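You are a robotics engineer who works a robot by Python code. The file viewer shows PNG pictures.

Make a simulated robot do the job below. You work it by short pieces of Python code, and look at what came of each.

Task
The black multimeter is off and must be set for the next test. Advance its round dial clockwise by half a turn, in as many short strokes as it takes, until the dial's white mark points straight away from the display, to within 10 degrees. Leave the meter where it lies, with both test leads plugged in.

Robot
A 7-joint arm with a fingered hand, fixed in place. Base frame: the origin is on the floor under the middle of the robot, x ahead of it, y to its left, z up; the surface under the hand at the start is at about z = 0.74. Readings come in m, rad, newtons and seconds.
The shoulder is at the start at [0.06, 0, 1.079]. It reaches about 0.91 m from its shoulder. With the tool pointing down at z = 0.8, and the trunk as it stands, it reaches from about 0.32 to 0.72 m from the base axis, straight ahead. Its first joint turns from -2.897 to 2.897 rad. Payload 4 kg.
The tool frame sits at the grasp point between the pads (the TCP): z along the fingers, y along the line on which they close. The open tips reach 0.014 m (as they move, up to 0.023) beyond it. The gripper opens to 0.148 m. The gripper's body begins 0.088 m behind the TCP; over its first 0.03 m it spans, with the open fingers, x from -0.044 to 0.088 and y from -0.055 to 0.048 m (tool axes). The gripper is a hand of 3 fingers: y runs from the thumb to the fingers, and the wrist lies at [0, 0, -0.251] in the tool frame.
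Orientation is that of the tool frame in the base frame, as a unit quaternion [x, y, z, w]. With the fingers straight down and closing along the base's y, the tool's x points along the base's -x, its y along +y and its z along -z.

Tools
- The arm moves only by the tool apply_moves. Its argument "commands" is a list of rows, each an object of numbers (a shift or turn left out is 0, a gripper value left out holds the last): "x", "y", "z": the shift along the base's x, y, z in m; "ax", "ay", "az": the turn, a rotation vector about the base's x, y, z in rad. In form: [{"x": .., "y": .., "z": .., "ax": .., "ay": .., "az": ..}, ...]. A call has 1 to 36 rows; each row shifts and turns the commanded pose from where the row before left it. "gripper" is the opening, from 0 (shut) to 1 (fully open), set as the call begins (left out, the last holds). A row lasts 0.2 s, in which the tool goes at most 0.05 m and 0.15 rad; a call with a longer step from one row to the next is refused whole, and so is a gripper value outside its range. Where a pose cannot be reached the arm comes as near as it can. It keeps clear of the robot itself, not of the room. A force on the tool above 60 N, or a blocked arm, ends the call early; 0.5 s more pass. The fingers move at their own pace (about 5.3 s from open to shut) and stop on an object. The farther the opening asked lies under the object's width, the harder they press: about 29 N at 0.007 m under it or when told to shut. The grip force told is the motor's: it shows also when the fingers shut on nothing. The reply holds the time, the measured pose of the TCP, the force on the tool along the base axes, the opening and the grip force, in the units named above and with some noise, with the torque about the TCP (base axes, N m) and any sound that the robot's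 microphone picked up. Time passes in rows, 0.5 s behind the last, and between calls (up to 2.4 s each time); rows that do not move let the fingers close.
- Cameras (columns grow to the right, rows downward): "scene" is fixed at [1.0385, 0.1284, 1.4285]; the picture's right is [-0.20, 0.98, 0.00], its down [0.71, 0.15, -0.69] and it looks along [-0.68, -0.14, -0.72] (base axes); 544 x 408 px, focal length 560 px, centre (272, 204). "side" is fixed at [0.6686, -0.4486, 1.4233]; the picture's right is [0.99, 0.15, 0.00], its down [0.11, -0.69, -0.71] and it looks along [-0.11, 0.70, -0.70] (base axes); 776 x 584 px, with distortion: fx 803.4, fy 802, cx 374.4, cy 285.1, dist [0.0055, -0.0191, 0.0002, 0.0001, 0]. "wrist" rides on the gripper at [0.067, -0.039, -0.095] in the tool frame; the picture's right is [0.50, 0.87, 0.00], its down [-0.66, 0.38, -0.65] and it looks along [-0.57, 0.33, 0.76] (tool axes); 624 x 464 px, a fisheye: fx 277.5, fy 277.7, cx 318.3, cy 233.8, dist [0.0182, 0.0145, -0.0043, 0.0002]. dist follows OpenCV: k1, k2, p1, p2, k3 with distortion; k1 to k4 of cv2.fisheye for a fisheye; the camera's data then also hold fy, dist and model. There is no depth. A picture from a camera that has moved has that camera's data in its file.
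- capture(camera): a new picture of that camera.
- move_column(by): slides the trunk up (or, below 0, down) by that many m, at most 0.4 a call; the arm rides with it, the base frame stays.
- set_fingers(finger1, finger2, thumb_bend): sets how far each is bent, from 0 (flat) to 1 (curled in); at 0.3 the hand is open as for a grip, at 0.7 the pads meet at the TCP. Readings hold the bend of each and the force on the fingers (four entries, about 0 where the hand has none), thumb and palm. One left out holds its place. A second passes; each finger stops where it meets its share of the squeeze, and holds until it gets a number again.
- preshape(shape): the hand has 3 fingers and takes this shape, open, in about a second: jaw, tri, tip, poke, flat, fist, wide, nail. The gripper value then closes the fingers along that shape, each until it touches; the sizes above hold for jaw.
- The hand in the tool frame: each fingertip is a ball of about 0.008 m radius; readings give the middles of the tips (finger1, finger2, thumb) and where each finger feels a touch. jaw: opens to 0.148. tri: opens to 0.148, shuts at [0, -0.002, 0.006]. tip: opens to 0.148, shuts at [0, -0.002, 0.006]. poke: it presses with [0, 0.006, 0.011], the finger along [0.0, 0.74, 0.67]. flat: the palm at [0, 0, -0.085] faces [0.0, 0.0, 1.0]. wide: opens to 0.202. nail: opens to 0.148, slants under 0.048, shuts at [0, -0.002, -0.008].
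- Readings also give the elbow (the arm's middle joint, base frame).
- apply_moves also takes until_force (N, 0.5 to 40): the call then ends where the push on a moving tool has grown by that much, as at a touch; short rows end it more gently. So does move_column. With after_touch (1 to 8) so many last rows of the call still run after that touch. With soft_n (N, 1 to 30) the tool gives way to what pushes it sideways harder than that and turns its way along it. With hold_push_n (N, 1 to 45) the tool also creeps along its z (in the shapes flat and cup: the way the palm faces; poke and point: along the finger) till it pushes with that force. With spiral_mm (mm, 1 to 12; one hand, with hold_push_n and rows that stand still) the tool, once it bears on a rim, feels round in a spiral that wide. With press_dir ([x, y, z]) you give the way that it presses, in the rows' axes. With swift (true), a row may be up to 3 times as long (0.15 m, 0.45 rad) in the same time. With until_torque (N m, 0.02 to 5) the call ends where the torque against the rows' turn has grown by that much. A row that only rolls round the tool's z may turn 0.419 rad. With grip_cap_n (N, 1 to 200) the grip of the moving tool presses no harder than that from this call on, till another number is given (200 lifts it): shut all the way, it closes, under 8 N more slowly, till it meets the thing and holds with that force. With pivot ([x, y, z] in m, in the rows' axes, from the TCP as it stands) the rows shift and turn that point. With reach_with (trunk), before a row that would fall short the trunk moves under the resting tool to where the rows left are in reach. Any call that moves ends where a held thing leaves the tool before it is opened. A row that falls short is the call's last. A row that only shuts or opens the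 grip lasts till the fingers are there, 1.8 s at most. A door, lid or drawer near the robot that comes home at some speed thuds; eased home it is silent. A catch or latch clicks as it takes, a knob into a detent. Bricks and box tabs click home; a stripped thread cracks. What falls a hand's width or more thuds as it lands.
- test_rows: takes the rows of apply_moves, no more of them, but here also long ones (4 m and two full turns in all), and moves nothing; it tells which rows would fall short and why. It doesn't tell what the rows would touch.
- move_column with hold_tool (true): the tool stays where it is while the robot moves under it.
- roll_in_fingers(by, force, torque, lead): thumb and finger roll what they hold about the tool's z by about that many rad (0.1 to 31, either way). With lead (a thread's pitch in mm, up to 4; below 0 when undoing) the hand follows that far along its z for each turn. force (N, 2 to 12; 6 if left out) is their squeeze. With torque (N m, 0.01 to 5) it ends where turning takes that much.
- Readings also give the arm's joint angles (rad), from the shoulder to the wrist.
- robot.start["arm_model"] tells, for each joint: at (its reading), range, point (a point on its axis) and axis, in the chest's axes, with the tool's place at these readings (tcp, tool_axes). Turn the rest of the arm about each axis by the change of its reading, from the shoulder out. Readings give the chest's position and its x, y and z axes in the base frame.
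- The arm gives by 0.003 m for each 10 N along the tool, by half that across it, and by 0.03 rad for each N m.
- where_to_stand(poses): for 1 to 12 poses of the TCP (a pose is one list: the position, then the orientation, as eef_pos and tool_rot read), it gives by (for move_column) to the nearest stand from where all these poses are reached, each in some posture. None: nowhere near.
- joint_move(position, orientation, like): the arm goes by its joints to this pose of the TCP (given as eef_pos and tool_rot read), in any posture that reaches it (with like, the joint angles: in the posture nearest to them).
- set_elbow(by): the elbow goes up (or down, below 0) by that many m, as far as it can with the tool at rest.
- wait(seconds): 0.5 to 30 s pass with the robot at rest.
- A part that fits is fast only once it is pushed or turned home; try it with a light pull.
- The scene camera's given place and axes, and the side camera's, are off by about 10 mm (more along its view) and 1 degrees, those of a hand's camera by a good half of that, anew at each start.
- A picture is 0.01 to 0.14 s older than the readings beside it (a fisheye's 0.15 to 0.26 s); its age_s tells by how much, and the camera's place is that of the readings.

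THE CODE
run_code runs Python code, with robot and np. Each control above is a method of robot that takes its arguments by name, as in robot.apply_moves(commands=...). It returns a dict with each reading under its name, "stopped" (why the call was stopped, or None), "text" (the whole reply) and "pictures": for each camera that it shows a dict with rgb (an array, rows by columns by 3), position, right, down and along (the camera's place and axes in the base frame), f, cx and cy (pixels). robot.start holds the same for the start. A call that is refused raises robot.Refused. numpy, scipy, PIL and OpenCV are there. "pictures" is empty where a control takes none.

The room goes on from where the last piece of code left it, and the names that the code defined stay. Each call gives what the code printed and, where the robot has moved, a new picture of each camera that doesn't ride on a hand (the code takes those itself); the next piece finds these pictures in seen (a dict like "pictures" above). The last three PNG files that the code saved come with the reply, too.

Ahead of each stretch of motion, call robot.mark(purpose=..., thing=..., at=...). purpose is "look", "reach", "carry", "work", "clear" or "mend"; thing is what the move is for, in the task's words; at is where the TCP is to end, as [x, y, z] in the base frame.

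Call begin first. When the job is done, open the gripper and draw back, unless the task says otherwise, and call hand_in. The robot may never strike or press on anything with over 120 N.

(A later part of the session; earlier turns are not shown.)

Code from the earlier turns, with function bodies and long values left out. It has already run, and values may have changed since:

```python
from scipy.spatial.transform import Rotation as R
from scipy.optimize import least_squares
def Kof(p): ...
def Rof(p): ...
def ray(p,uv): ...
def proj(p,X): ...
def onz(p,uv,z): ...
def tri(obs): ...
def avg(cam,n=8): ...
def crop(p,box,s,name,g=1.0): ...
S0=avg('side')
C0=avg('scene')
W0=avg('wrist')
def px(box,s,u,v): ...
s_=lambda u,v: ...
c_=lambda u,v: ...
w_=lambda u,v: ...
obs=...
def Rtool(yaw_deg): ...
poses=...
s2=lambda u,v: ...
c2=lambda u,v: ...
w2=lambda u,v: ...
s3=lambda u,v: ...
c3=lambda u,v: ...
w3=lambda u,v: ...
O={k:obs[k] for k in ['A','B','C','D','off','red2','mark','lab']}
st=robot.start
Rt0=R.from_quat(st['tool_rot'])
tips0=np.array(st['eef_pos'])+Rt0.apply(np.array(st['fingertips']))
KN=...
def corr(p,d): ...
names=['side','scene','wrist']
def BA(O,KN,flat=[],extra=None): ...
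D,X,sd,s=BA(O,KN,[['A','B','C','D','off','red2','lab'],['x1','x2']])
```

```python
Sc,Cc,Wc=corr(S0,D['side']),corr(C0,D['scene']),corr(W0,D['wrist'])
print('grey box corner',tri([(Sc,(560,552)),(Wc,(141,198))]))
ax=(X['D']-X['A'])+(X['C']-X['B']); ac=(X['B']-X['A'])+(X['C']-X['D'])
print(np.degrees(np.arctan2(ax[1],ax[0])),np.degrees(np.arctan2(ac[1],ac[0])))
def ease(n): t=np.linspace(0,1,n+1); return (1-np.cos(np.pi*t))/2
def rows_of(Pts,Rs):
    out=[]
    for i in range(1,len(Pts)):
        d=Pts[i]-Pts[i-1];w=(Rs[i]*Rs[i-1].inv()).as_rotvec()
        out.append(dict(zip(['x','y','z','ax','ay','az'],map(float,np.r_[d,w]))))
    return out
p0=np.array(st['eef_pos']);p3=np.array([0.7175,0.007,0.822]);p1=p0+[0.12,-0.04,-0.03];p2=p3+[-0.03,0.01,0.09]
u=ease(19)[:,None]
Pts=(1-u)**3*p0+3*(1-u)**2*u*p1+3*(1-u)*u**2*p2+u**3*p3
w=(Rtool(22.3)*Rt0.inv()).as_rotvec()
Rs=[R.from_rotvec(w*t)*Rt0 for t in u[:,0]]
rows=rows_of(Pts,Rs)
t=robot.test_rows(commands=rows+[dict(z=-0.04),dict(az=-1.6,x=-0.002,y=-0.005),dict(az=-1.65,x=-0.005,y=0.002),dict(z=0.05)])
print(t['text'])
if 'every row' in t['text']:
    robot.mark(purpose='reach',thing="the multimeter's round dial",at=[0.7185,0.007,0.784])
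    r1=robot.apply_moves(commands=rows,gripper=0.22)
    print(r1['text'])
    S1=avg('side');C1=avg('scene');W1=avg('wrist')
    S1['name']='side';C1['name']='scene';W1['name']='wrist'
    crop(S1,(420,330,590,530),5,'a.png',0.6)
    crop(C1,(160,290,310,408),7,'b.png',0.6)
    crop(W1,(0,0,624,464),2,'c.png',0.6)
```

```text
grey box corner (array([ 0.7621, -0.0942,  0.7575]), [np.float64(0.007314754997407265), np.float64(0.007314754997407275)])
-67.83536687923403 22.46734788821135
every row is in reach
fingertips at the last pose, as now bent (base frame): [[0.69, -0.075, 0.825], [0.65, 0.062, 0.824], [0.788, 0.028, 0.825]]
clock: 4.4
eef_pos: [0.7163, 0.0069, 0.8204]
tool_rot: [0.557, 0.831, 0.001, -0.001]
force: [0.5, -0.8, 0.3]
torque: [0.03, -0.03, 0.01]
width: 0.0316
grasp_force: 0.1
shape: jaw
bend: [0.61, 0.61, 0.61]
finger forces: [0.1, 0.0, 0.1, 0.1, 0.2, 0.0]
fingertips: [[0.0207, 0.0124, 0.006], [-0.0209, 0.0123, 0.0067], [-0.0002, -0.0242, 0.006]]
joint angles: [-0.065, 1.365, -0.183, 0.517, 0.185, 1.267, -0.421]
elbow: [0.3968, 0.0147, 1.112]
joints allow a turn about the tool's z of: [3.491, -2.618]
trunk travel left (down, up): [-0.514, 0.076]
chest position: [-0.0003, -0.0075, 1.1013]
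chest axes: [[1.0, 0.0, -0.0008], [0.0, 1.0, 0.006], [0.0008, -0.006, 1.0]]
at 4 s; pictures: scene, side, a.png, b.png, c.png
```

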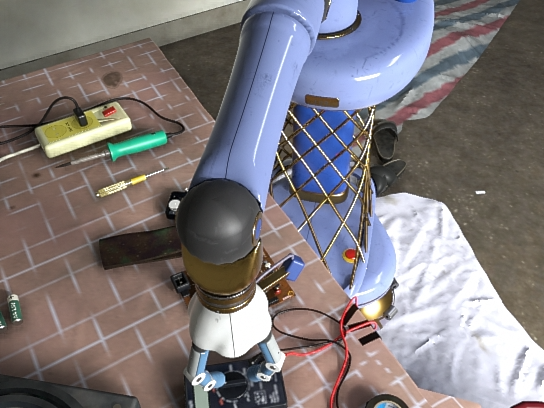

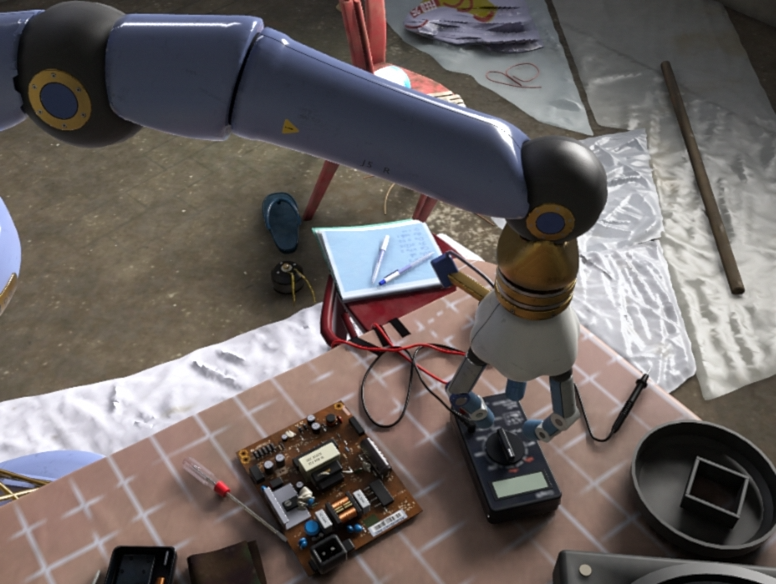

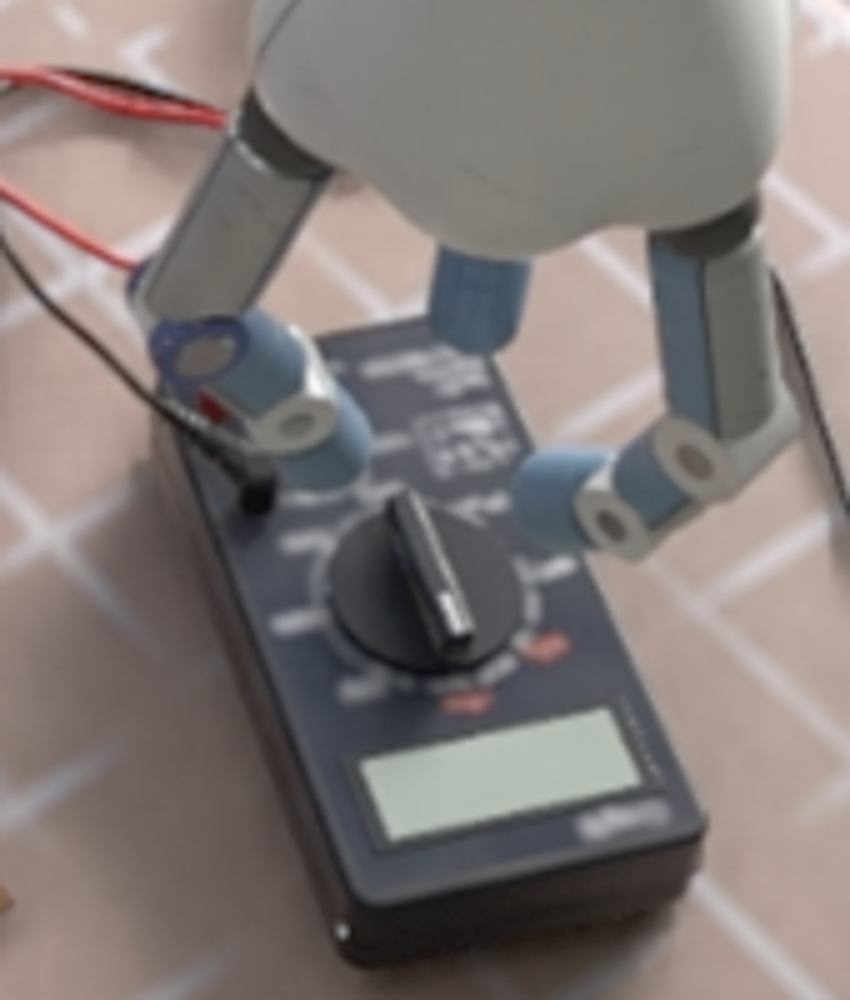

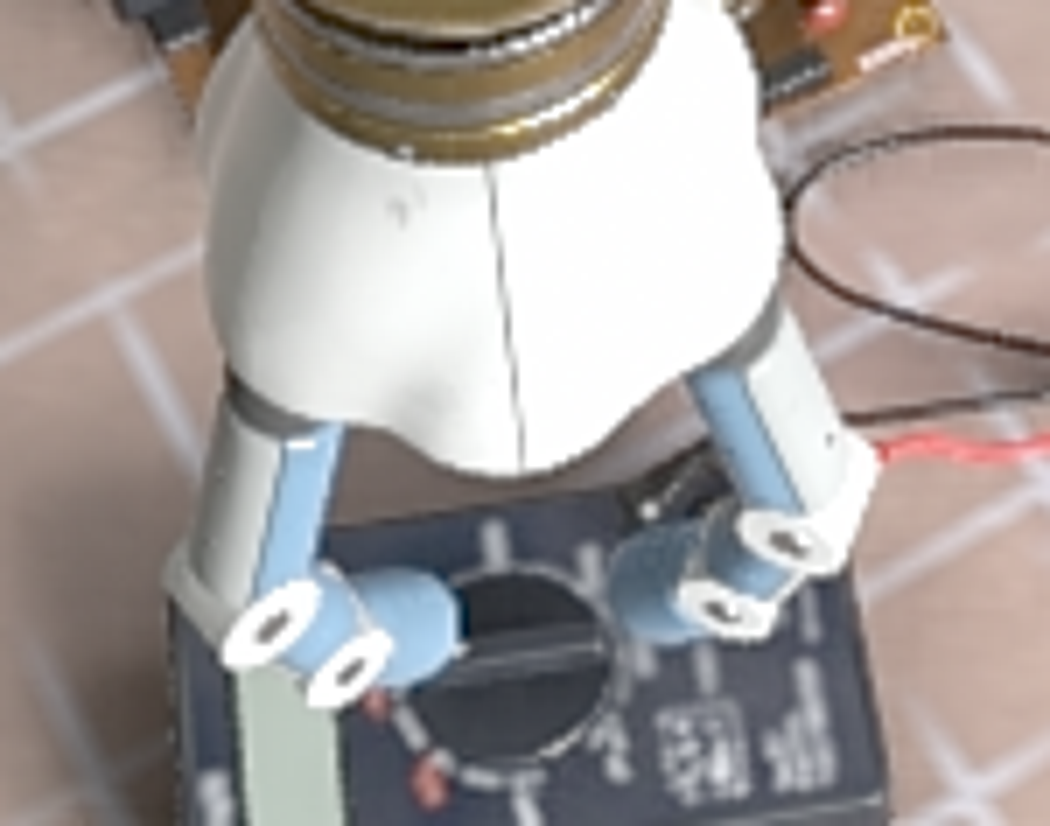

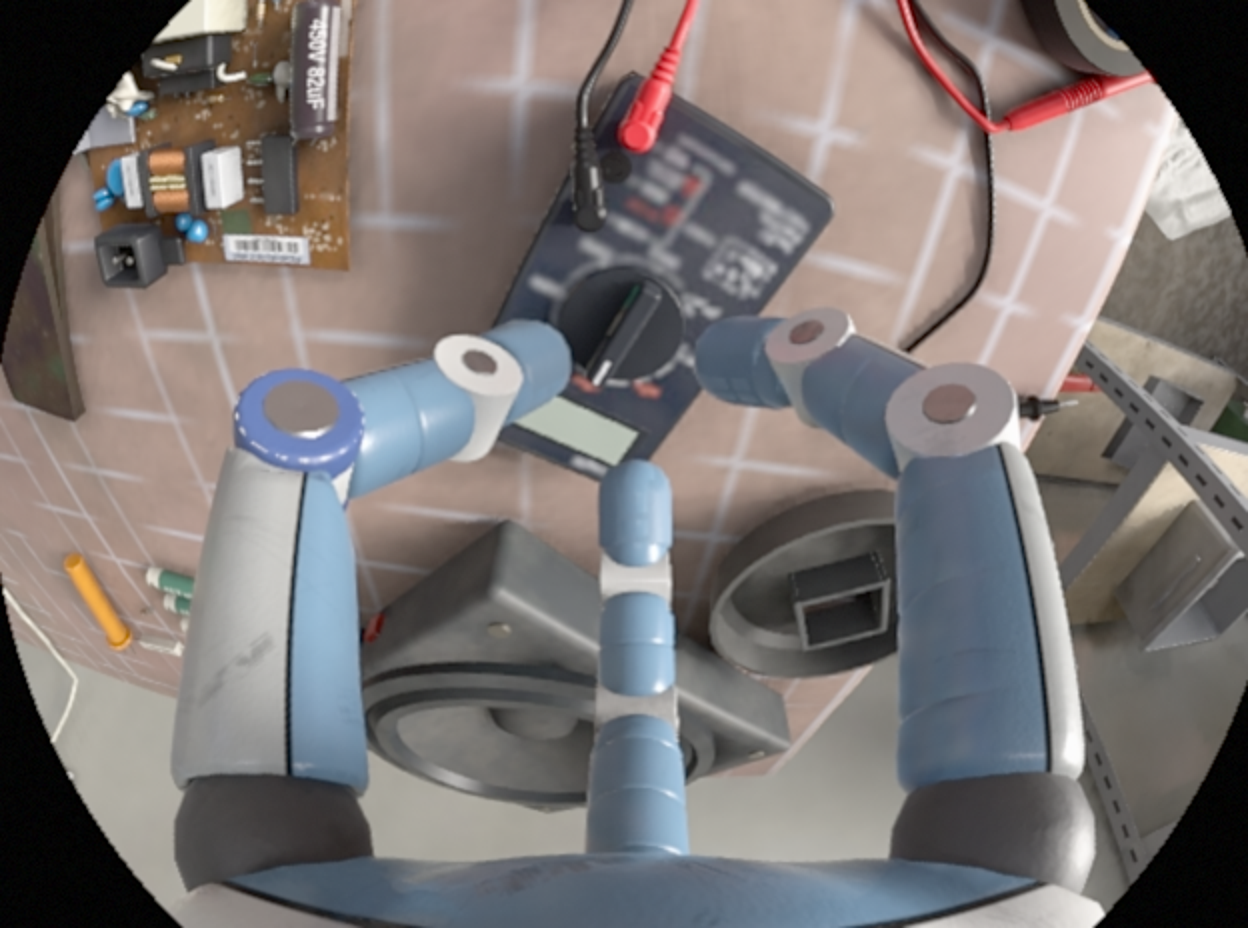

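```python
crop(W1,(230,90,400,290),6,'a.png',0.55)
crop(W1,(265,120,355,205),12,'b.png',0.45)
crop(S1,(475,415,535,475),16,'c.png',0.45)
```

```text
at 4 s; pictures: a.png, b.png, c.png
```

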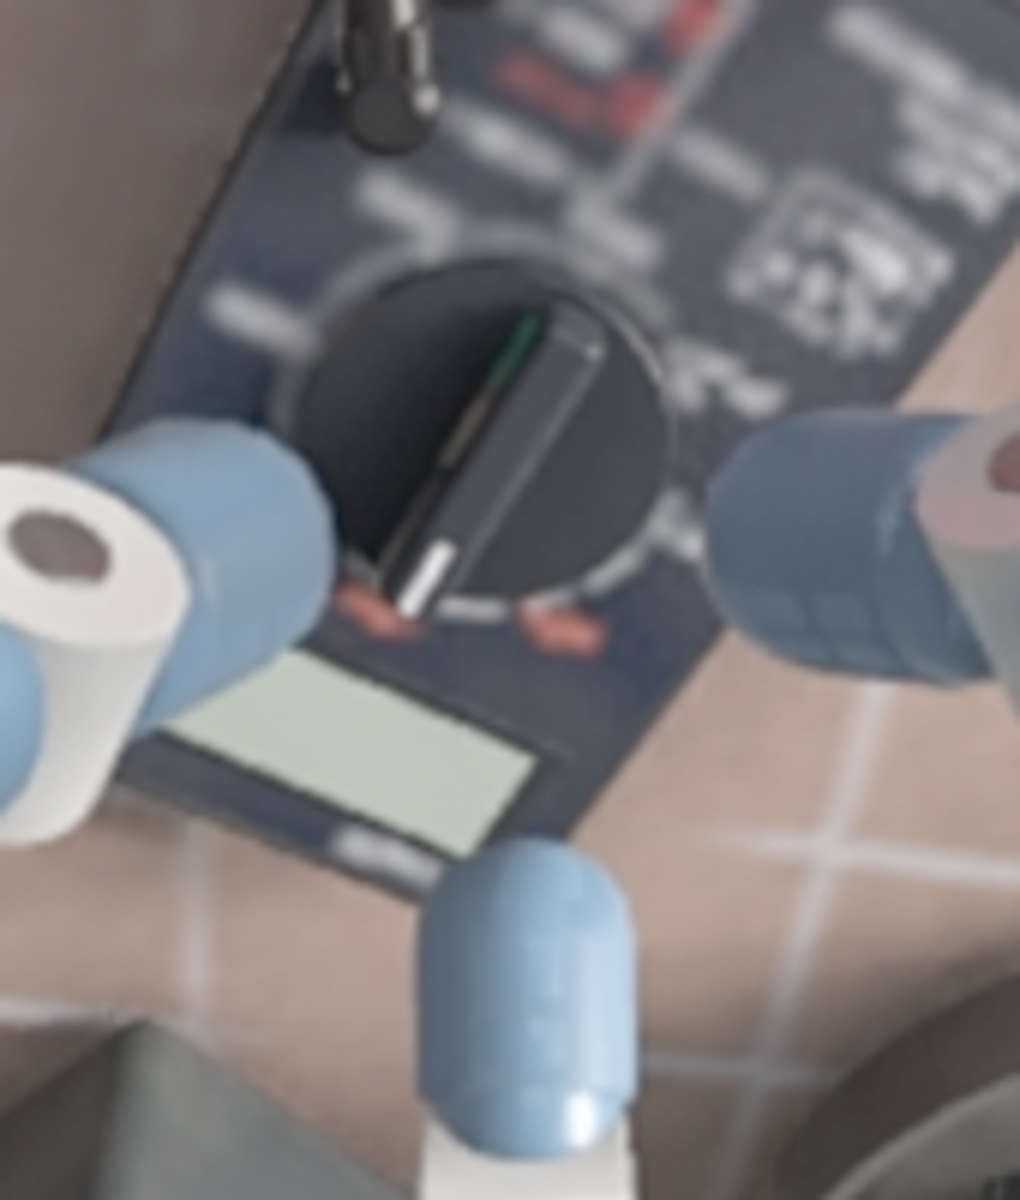

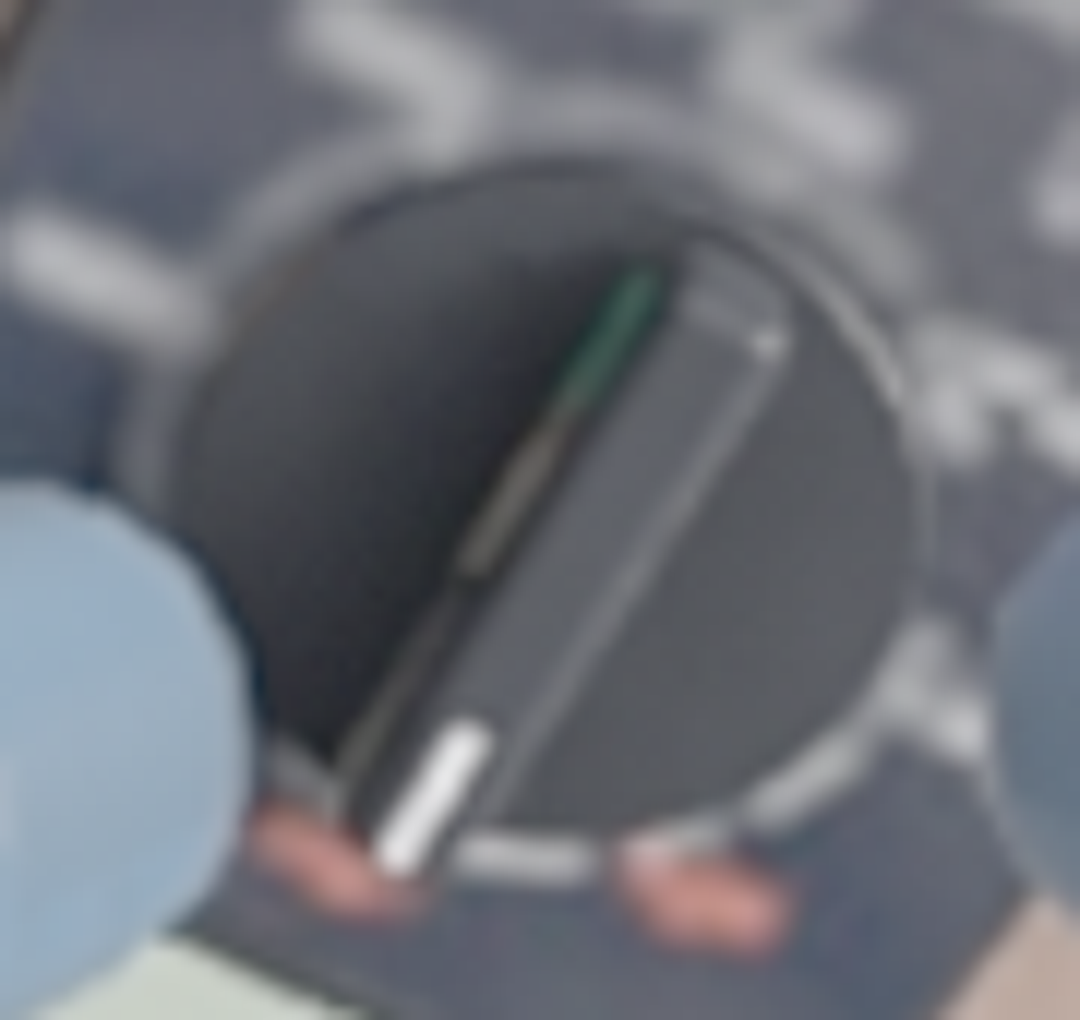

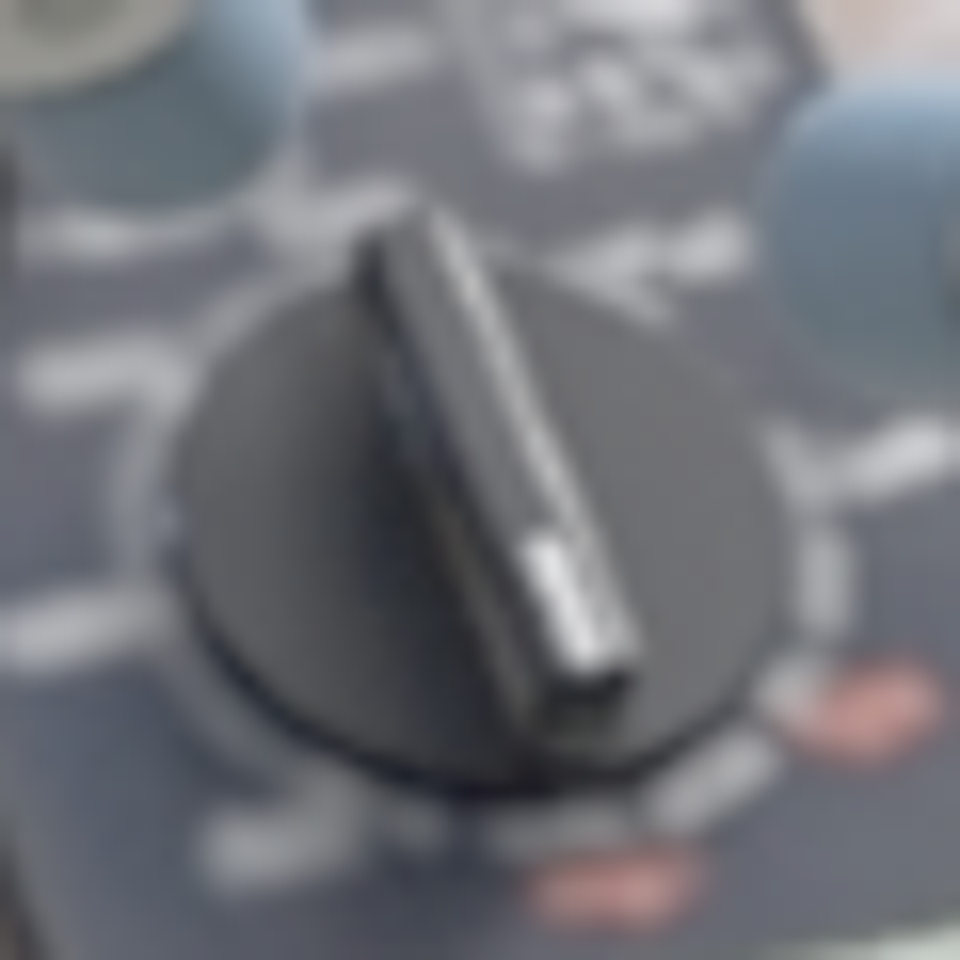

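```python
wa=lambda u,v:(W1,px((230,90),6,u,v)); wb=lambda u,v:(W1,px((265,120),12,u,v)); wf=lambda u,v:(W1,px((0,0),2,u,v))
sa=lambda u,v:(S1,px((420,330),5,u,v)); ca=lambda u,v:(C1,px((160,290),7,u,v)); sb=lambda u,v:(S1,px((475,415),16,u,v))
O2={k:list(v) for k,v in O.items()}
O2['B'].append(wa(538,758));O2['C'].append(wa(466,858));O2['red2'].append(wb(705,903));O2['mark'].append(wb(433,797));O2['lab'].append(wa(255,315));O2['off'].append(wb(337,866))
O2['cor'].append(wf(349,270));O2['x2'].append(wf(522,85))
O2['tailc']=[wb(766,342),sb(436,215),c_(637,381)]
O2['spk']=[wf(499,630),(S1,(585,570))]
O2['blk']=[wa(390,110),s_(222,305),c_(695,195)]
Rt1=R.from_quat(r1['tool_rot']);tips1=np.array(r1['eef_pos'])+Rt1.apply(np.array([[0.0209,0.0121,0.006],[-0.0209,0.0121,0.006],[0,-0.0242,0.006]]))
KN2=KN+[(tips1[0],[sa(476,310),ca(665,585),wa(825,535)]),(tips1[1],[sa(558,495),ca(405,625),wa(528,935)]),(tips1[2],[sa(325,445),wa(220,533)])]
for Xk,o in KN2[3:]: print([(proj(corr(p,D[p['name']]),Xk)[0]-uv).round(1) for p,uv in o])
D,X,sd,s=BA(O2,KN2,[['A','B','C','D','off','red2','lab'],['x1','x2']])
print(D,s.cost,len(s.fun))
for k in ['A','B','C','D','off','mark','tailc','x2','spk','blk']: print(k,X[k],sd[k])
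for Xk,o in KN2: print([(proj(corr(p,D[p['name']]),Xk)[0]-uv).round(1) for p,uv in o])
cc=lambda o:(corr(o[0],D[o[0]['name']]),o[1])
rim=[sb(185,520),sb(240,630),sb(350,725),sb(480,775),sb(640,755),sb(750,665),sb(790,550),sb(750,415),sb(620,300),sb(300,305),sb(215,390),
     wb(905,410),wb(925,540),wb(880,670),wb(750,785),wb(560,835),wb(270,725),wb(830,295),wb(185,480)]
def rr(v): return [np.linalg.norm(onz(*cc(o),v[2])[:2]-v[:2])-v[3] for o in rim]
f=least_squares(rr,[.715,.006,.77,.019]);print('disc',f.x,np.abs(f.fun).max())
zt=X['mark'][2]
for o in [wb(670,300),wb(775,350),wb(350,850),wb(435,895),wb(467,725),wb(395,872),sb(372,240),sb(445,210),sb(635,665),sb(555,690)]:
    print(Rtool(22.3).inv().apply(onz(*cc(o),zt)-np.r_[f.x[:2],zt]))
ax=(X['D']-X['A'])+(X['C']-X['B']); ac=(X['B']-X['A'])+(X['C']-X['D'])
print(np.degrees(np.arctan2(ax[1],ax[0])),np.degrees(np.arctan2(ac[1],ac[0])))
```

```text
[array([0.7, 4.5]), array([-3.3,  1.7]), array([-1.7, -6.4])]
[array([1.1, 4.1]), array([-1.3,  1.5]), array([-1.5, -7.4])]
[array([1.2, 3.4]), array([-1.3, -5.3])]
{'side': array([-0.0039,  0.0011,  0.0085,  0.0058,  0.0036, -0.0054]), 'scene': array([-0.0032, -0.0127,  0.0021, -0.01  ,  0.0106,  0.0089]), 'wrist': array([ 0.0007,  0.0071,  0.0049, -0.0032,  0.0045, -0.0051])} 29.252178694551763 215
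A [ 0.7065 -0.0374  0.7662] [0.0007 0.0007 0.0011]
B [ 0.752  -0.0191  0.7663] [0.0007 0.0007 0.0011]
C [ 0.7584 -0.0347  0.7665] [0.0007 0.0007 0.0011]
D [ 0.7129 -0.0534  0.7665] [0.0006 0.0007 0.0011]
off [ 0.7263 -0.0211  0.7658] [0.0006 0.0006 0.0011]
mark [ 0.7219 -0.0095  0.7768] [0.0006 0.0006 0.0011]
tailc [0.7133 0.0173 0.7753] [0.0006 0.0006 0.0011]
x2 [0.6444 0.0209 0.7399] [0.0007 0.0006 0.0013]
spk [ 0.7849 -0.1218  0.7879] [0.0007 0.0009 0.001 ]
blk [0.6843 0.0179 0.7767] [0.0006 0.0006 0.0012]
[array([ 1.5, -0.1]), array([-0.7,  0.1]), array([1. , 8.8])]
[array([-0.7,  0.1]), array([-0.1, -1.4]), array([1.2, 2.1])]
[array([ 0.5, -1.2]), array([ 1.4, -0. ]), array([2.9, 4.3])]
[array([-1.2,  1.2]), array([-0.9,  0.1]), array([-0.7, -1.1])]
[array([-1.1,  0.3]), array([1.4, 0. ]), array([-0.3, -3.7])]
[array([-0.5, -0.2]), array([ 0.5, -0.3])]
disc [0.7176 0.0015 0.7684 0.0179] 0.0006058363664911311
[ 0.0163 -0.0032  0.    ]
[0.0165 0.0021 0.    ]
[-0.0165 -0.0024  0.    ]
[-0.0168  0.0025  0.    ]
[-0.0075 -0.0007  0.    ]
[-0.0166  0.0001  0.    ]
[ 0.0148 -0.0027  0.    ]
[0.0157 0.0023 0.    ]
[-0.0169  0.0019  0.    ]
[-0.0174 -0.0032  0.    ]
-68.0159348624318 22.11107089166175
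at 4 s; pictures: none, as the robot has not moved
```

```python
ctr=np.array([0.7176,0.0013,0.7684]);yd=Rtool(22.2).apply([0,1,0])
tgt=ctr+0.0035*yd+[0,0,0.014]
d=tgt-np.array(r1['eef_pos']);print(tgt,d)
rows=[dict(x=float(d[0]*k),y=float(d[1]*k),z=-0.005) for k in (0.3,0.3,0.25,0.15,0,0)]+[dict(z=-0.003),dict(z=-0.002)]+[dict(z=-0.0008)]*8
t=robot.test_rows(commands=rows);print(t['text'])
if 'every row' in t['text']:
    robot.mark(purpose='reach',thing="the multimeter's round dial",at=[float(v) for v in tgt])
    r2=robot.apply_moves(commands=rows,gripper=0.155,until_force=2.0)
    print(r2['text'])
    S2=avg('side',4);W2=avg('wrist',4)
    crop(S2,(420,330,590,530),5,'a.png',0.6)
    crop(W2,(220,90,420,310),5,'b.png',0.55)
```

```text
[0.7208 0.0026 0.7824] [ 0.0045 -0.0043 -0.038 ]
every row is in reach
fingertips at the last pose, as now bent (base frame): [[0.724, 0.028, 0.773], [0.74, -0.011, 0.773], [0.699, -0.005, 0.773]]
clock: 8.1
eef_pos: [0.7193, 0.0028, 0.7824]
tool_rot: [0.557, 0.831, 0.001, -0.001]
force: [0.1, -0.6, 0.5]
torque: [0.0, 0.0, 0.01]
width: 0.0234
grasp_force: 0.0
shape: jaw
bend: [0.64, 0.64, 0.63]
finger forces: [0.7, 0.0, 0.1, 0.1, 0.0, 0.1]
fingertips: [[0.0162, 0.0109, 0.0058], [-0.0168, 0.0101, 0.0058], [-0.0005, -0.0197, 0.0043]]
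touch: [[0.0155, 0.0068, 0.0145], -, -]
joint angles: [-0.044, 1.494, -0.178, 0.368, 0.183, 1.283, -0.414]
elbow: [0.3972, 0.0107, 1.0661]
joints allow a turn about the tool's z of: [3.491, -2.618]
trunk travel left (down, up): [-0.514, 0.076]
chest position: [-0.0004, -0.0075, 1.1013]
chest axes: [[1.0, 0.0, -0.0007], [0.0, 1.0, 0.006], [0.0007, -0.006, 1.0]]
stopped in row 16: the force on the tool changed by as much as was asked; the commanded pose now lies on the row's line, as far along as the tool got
at 8 s; pictures: scene, side, a.png, b.png
```

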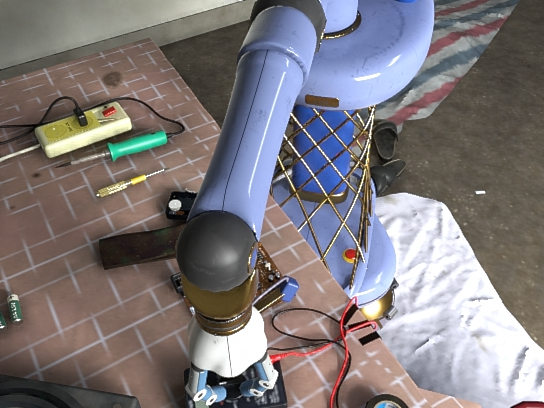

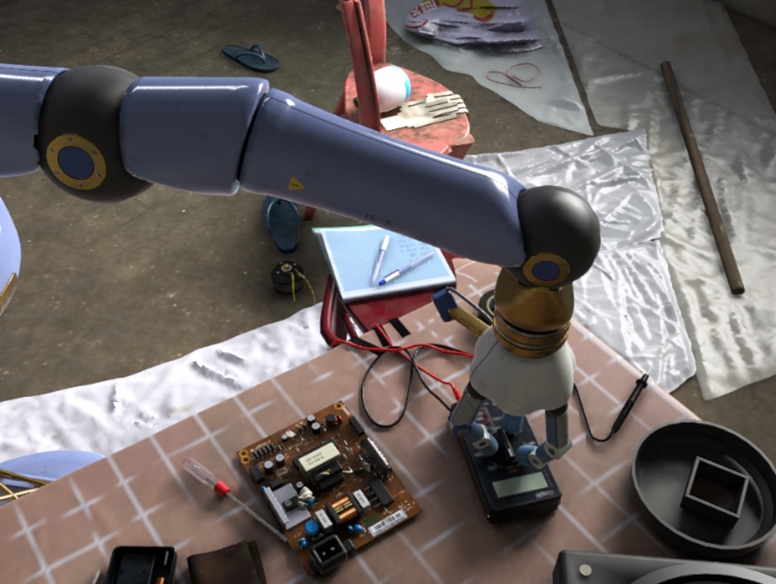

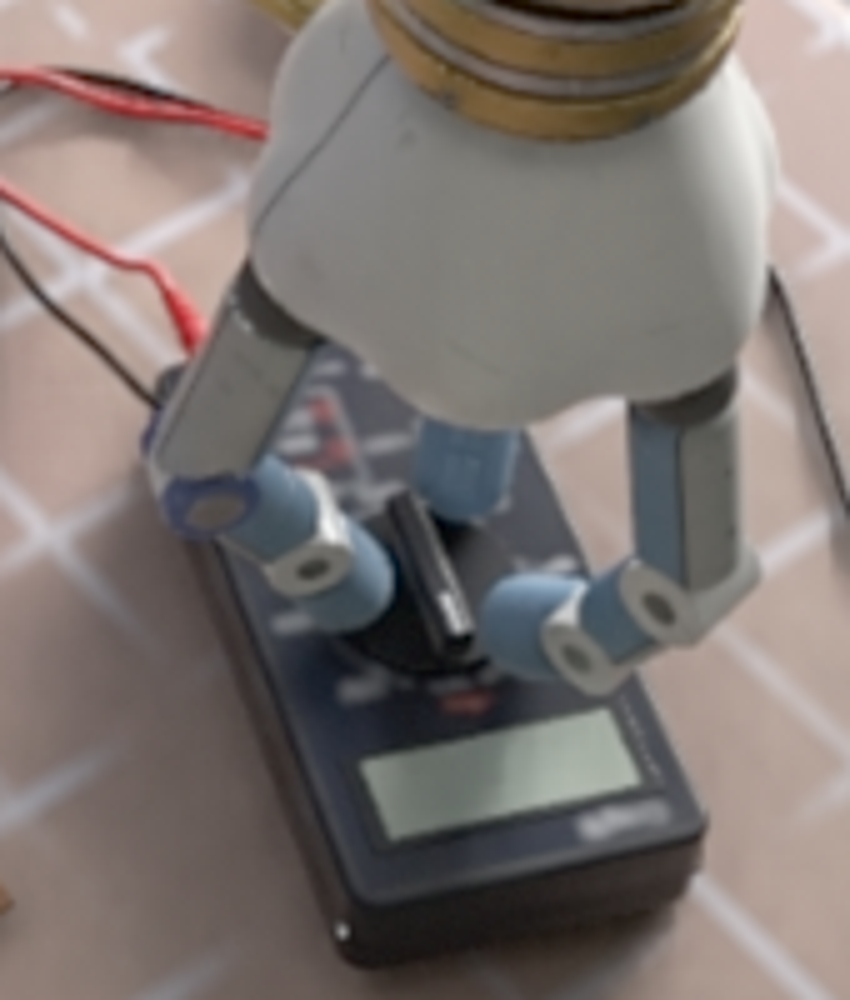

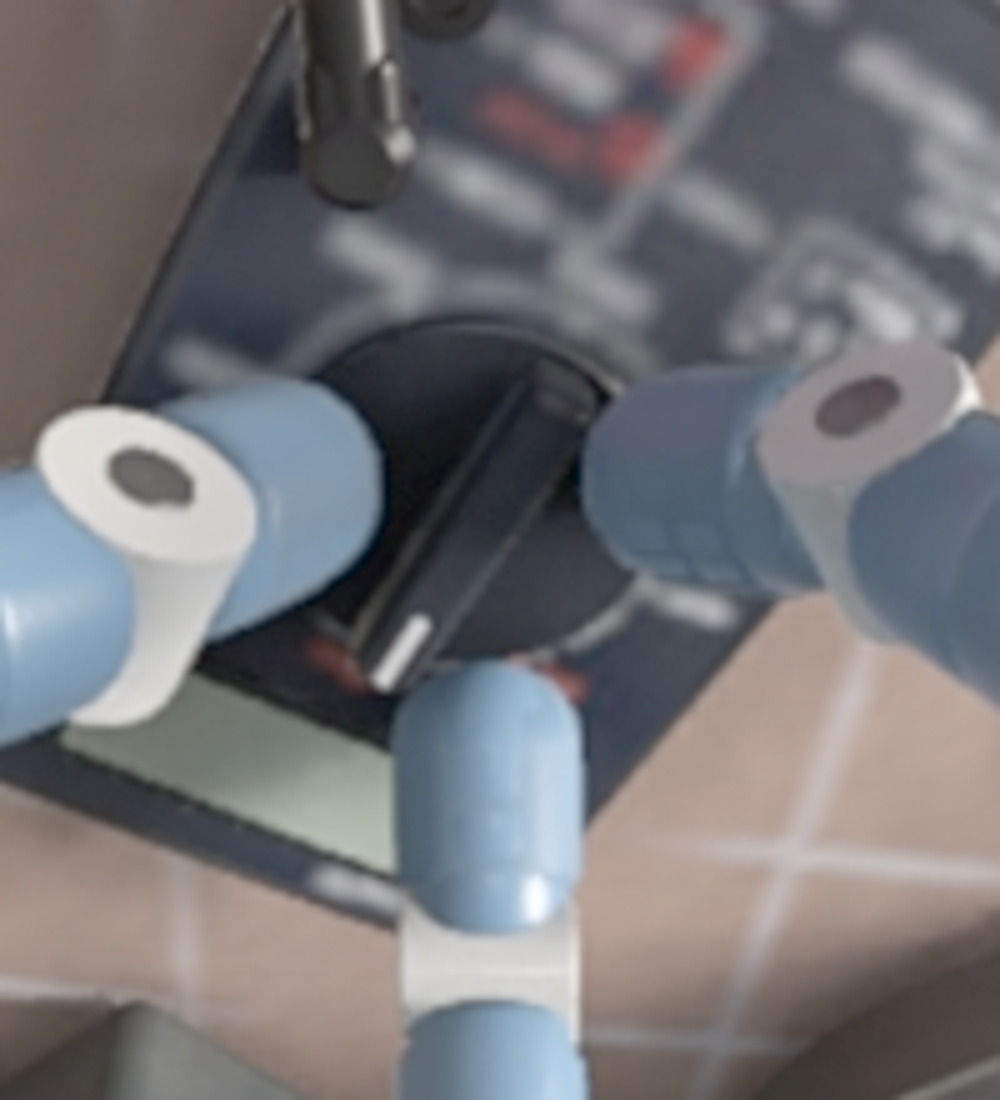

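```python
W2['name']='wrist'
m=onz(*cc((W2,px((220,90),5,401,654))),0.7768);print('mark',m,X['mark'])
print('cam shift',W2['position']-W1['position'])
robot.mark(purpose='reach',thing="the multimeter's round dial",at=[0.7205,0.003,0.7825])
r3=robot.apply_moves(commands=[dict(x=0.0009,y=0.0001),dict(),dict(),dict()],gripper=0.0,grip_cap_n=12)
print(r3['text'])
S3=avg('side',4);W3=avg('wrist',4);W3['name']='wrist';S3['name']='side'
crop(S3,(420,330,590,530),5,'a.png',0.6)
crop(W3,(220,90,420,310),5,'b.png',0.55)
```

```text
mark [ 0.7222 -0.0099  0.7768] [ 0.7219 -0.0095  0.7768]
cam shift [ 0.0028 -0.0044 -0.0381]
clock: 10.0
eef_pos: [0.7199, 0.003, 0.7832]
tool_rot: [0.556, 0.831, 0.001, -0.001]
force: [-1.9, 0.9, 3.8]
mean force: [-1.97, 1.44, 4.02]
torque: [0.03, 0.02, 0.01]
width: 0.0069
grasp_force: 12.3
shape: jaw
bend: [0.71, 0.7, 0.68]
finger forces: [0.0, 0.0, 0.1, 0.0, 12.4, 0.1]
fingertips: [[0.0033, 0.0067, 0.0051], [-0.0084, 0.0062, 0.0033], [0.0, -0.0113, 0.0059]]
touch: [-, -, [0.0002, -0.006, 0.0076]]
joint angles: [-0.04, 1.511, -0.178, 0.33, 0.183, 1.306, -0.41]
elbow: [0.398, 0.0072, 1.0611]
joints allow a turn about the tool's z of: [3.491, -2.618]
trunk travel left (down, up): [-0.514, 0.076]
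chest position: [-0.0009, -0.0074, 1.1014]
chest axes: [[1.0, 0.0, -0.0003], [0.0, 1.0, 0.0059], [0.0003, -0.0059, 1.0]]
at 10 s; pictures: scene, side, a.png, b.png
```

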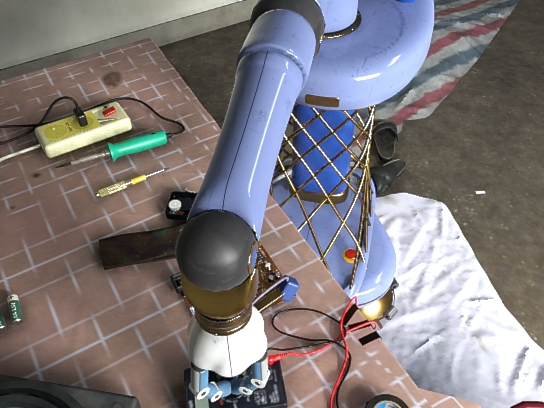

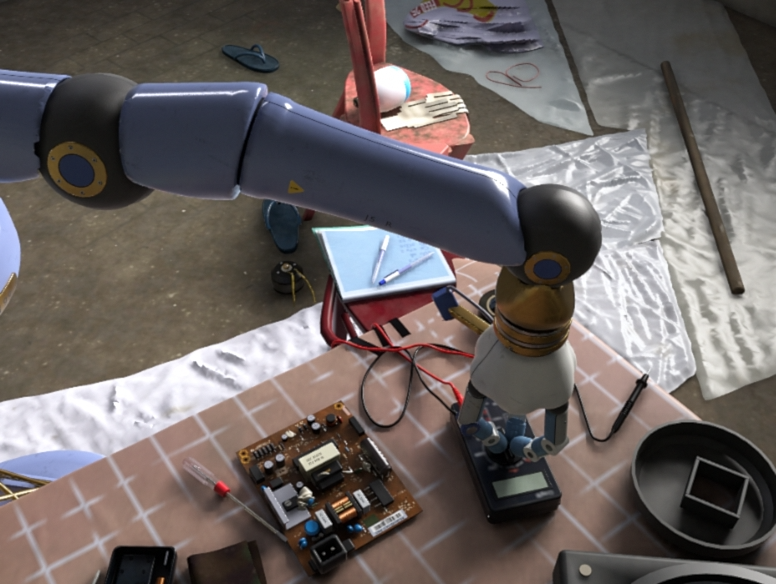

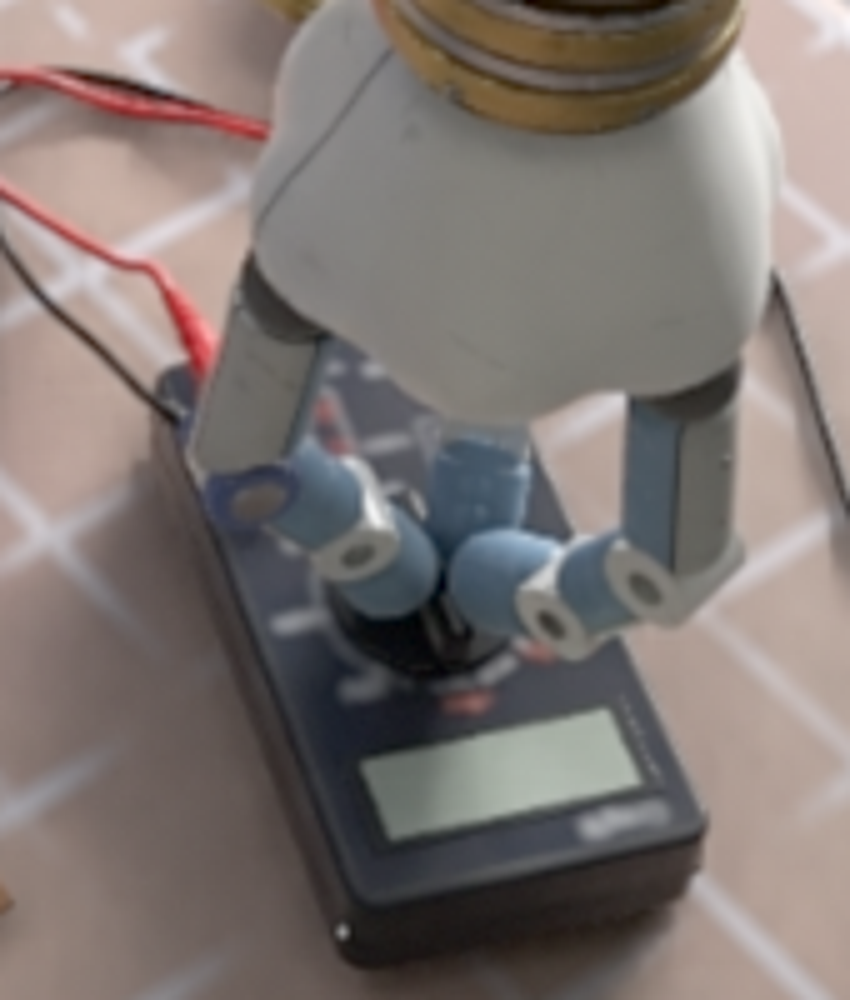

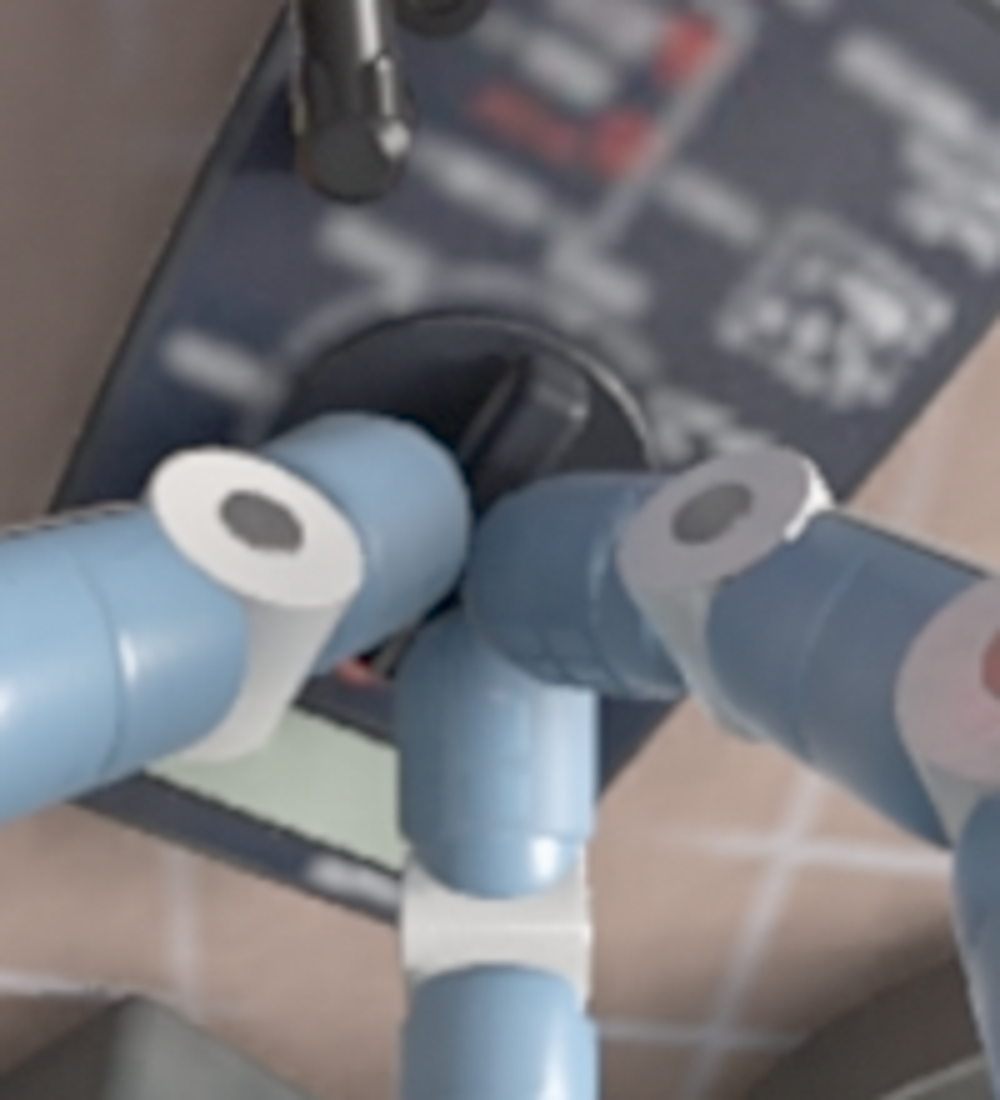

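```python
ctr=np.array([0.7177,0.0013,0.7684])
pv=np.r_[ctr[:2]-np.array(r3['eef_pos'][:2]),0]
steps=np.array([.04,.08,.11,.12,.12,.12,.11,.06,.025])
robot.mark(purpose='work',thing="the multimeter's round dial",at=[float(v) for v in np.r_[ctr[:2],0.783]-R.from_rotvec([0,0,-steps.sum()]).apply(pv)])
r4=robot.apply_moves(commands=[dict(az=-float(a)) for a in steps],pivot=[float(v) for v in pv],until_torque=0.3)
print(r4['text'])
S4=avg('side',4);W4=avg('wrist',4);W4['name']='wrist';S4['name']='side'
crop(S4,(420,330,590,530),5,'a.png',0.6)
crop(W4,(220,90,420,310),5,'b.png',0.55)
```

```text
clock: 12.2
eef_pos: [0.7204, 0.0004, 0.7844]
tool_rot: [0.832, 0.554, 0.0, -0.003]
force: [-0.8, -0.3, 3.0]
torque: [-0.01, 0.01, -0.03]
width: 0.0073
grasp_force: 5.6
shape: jaw
bend: [0.71, 0.69, 0.68]
finger forces: [5.9, 0.0, 0.0, 0.0, 5.6, 0.1]
fingertips: [[0.0036, 0.006, 0.0043], [-0.0095, 0.0064, 0.0047], [0.0, -0.0113, 0.0059]]
touch: [[0.0012, 0.0017, 0.0073], -, [-0.0003, -0.006, 0.0094]]
joint angles: [-0.038, 1.518, -0.197, 0.314, 0.204, 1.316, 0.37]
elbow: [0.4012, 0.005, 1.0611]
joints allow a turn about the tool's z of: [2.618, -3.316]
trunk travel left (down, up): [-0.514, 0.076]
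chest position: [-0.0006, -0.0075, 1.1013]
chest axes: [[1.0, 0.0, -0.0005], [0.0, 1.0, 0.006], [0.0005, -0.006, 1.0]]
heard: click
at 12 s; pictures: scene, side, a.png, b.png
```

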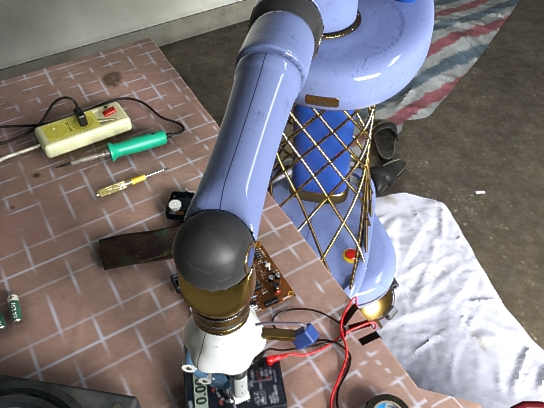

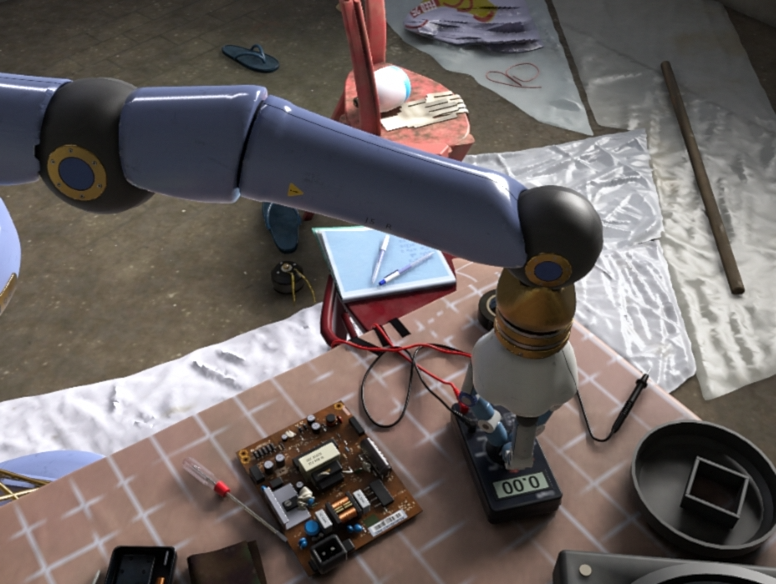

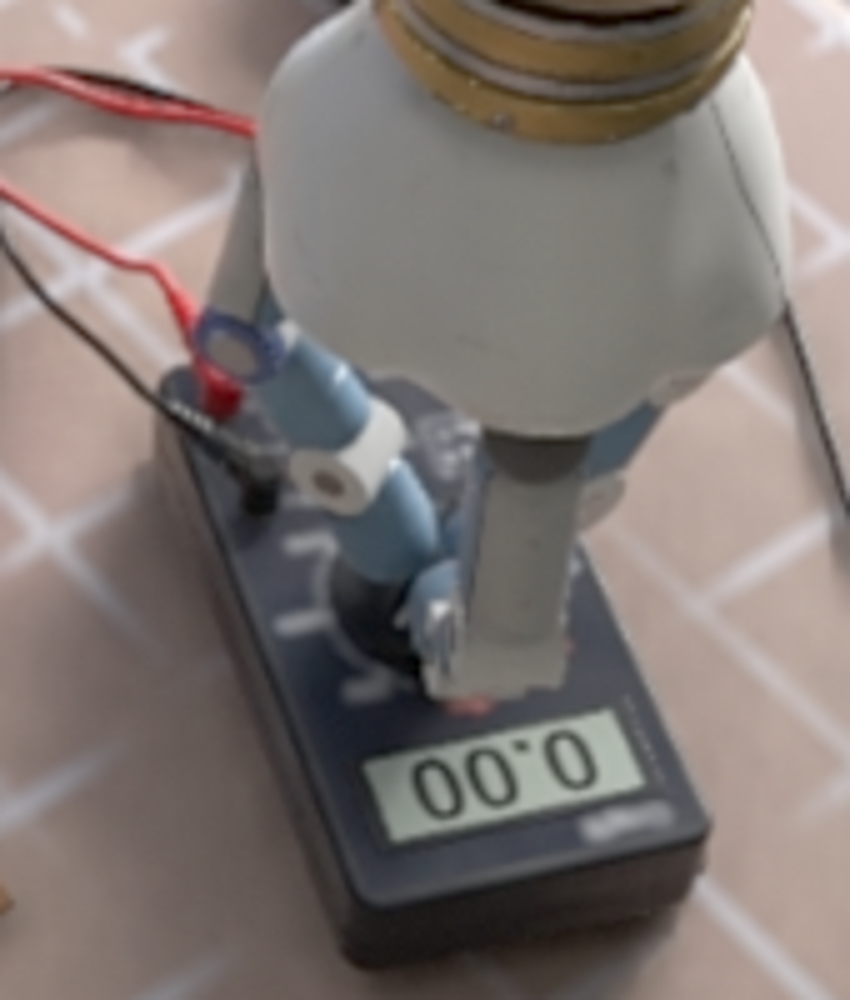

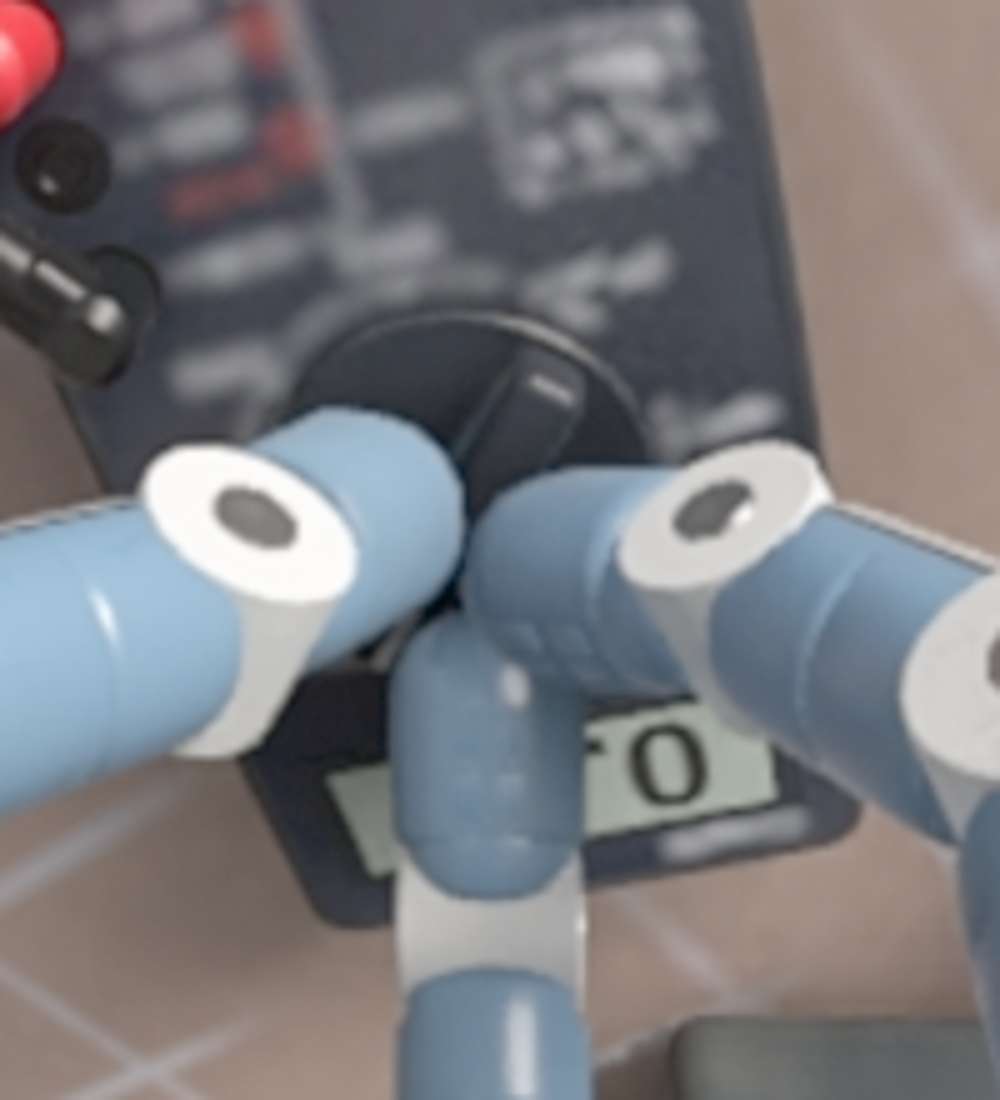

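```python
pv2=R.from_rotvec([0,0,-steps.sum()]).apply(pv)
st2=np.array([.04,.08,.11]+[.125]*15+[.11,.08,.045,.02]);st2*= (np.pi-steps.sum())/st2.sum()
rows=[dict(az=-float(a),z=(-0.0001 if i<5 else 0.0)) for i,a in enumerate(st2)]
t=robot.test_rows(commands=rows);print(t['text'])
if 'every row' in t['text']:
    robot.mark(purpose='work',thing="the multimeter's round dial",at=[float(v) for v in np.r_[ctr[:2],0.7835]+pv])
    r5=robot.apply_moves(commands=rows,pivot=[float(v) for v in pv2],until_torque=0.3)
    print(r5['text'])
    S5=avg('side',4);W5=avg('wrist',4);W5['name']='wrist';S5['name']='side'
    crop(S5,(420,330,590,530),5,'a.png',0.6)
    crop(W5,(220,50,420,310),5,'b.png',0.55)
```

```text
every row is in reach
fingertips at the last pose, as now bent (base frame): [[0.718, -0.003, 0.777], [0.713, 0.009, 0.777], [0.733, 0.006, 0.775]]
clock: 17.0
eef_pos: [0.7162, -0.0002, 0.785]
tool_rot: [0.831, -0.557, 0.002, -0.001]
force: [-2.4, 1.0, 4.8]
torque: [-0.02, 0.03, 0.0]
width: 0.0064
grasp_force: 7.7
shape: jaw
bend: [0.71, 0.69, 0.69]
finger forces: [9.1, 0.0, 0.1, 0.1, 7.6, 0.0]
fingertips: [[0.0036, 0.006, 0.0043], [-0.0095, 0.0064, 0.0047], [0.0, -0.0113, 0.0059]]
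touch: [[0.0002, 0.0021, 0.0102], -, [0.0001, -0.0061, 0.009]]
joint angles: [-0.098, 1.457, -0.391, 0.471, 0.403, 1.246, 2.669]
elbow: [0.3994, 0.0205, 1.0808]
joints allow a turn about the tool's z of: [0.349, -5.76]
trunk travel left (down, up): [-0.514, 0.076]
chest position: [-0.0009, -0.0074, 1.1013]
chest axes: [[1.0, 0.0001, -0.0002], [-0.0001, 1.0, 0.0059], [0.0002, -0.0059, 1.0]]
heard: click, click, click
at 17 s; pictures: scene, side, a.png, b.png
```

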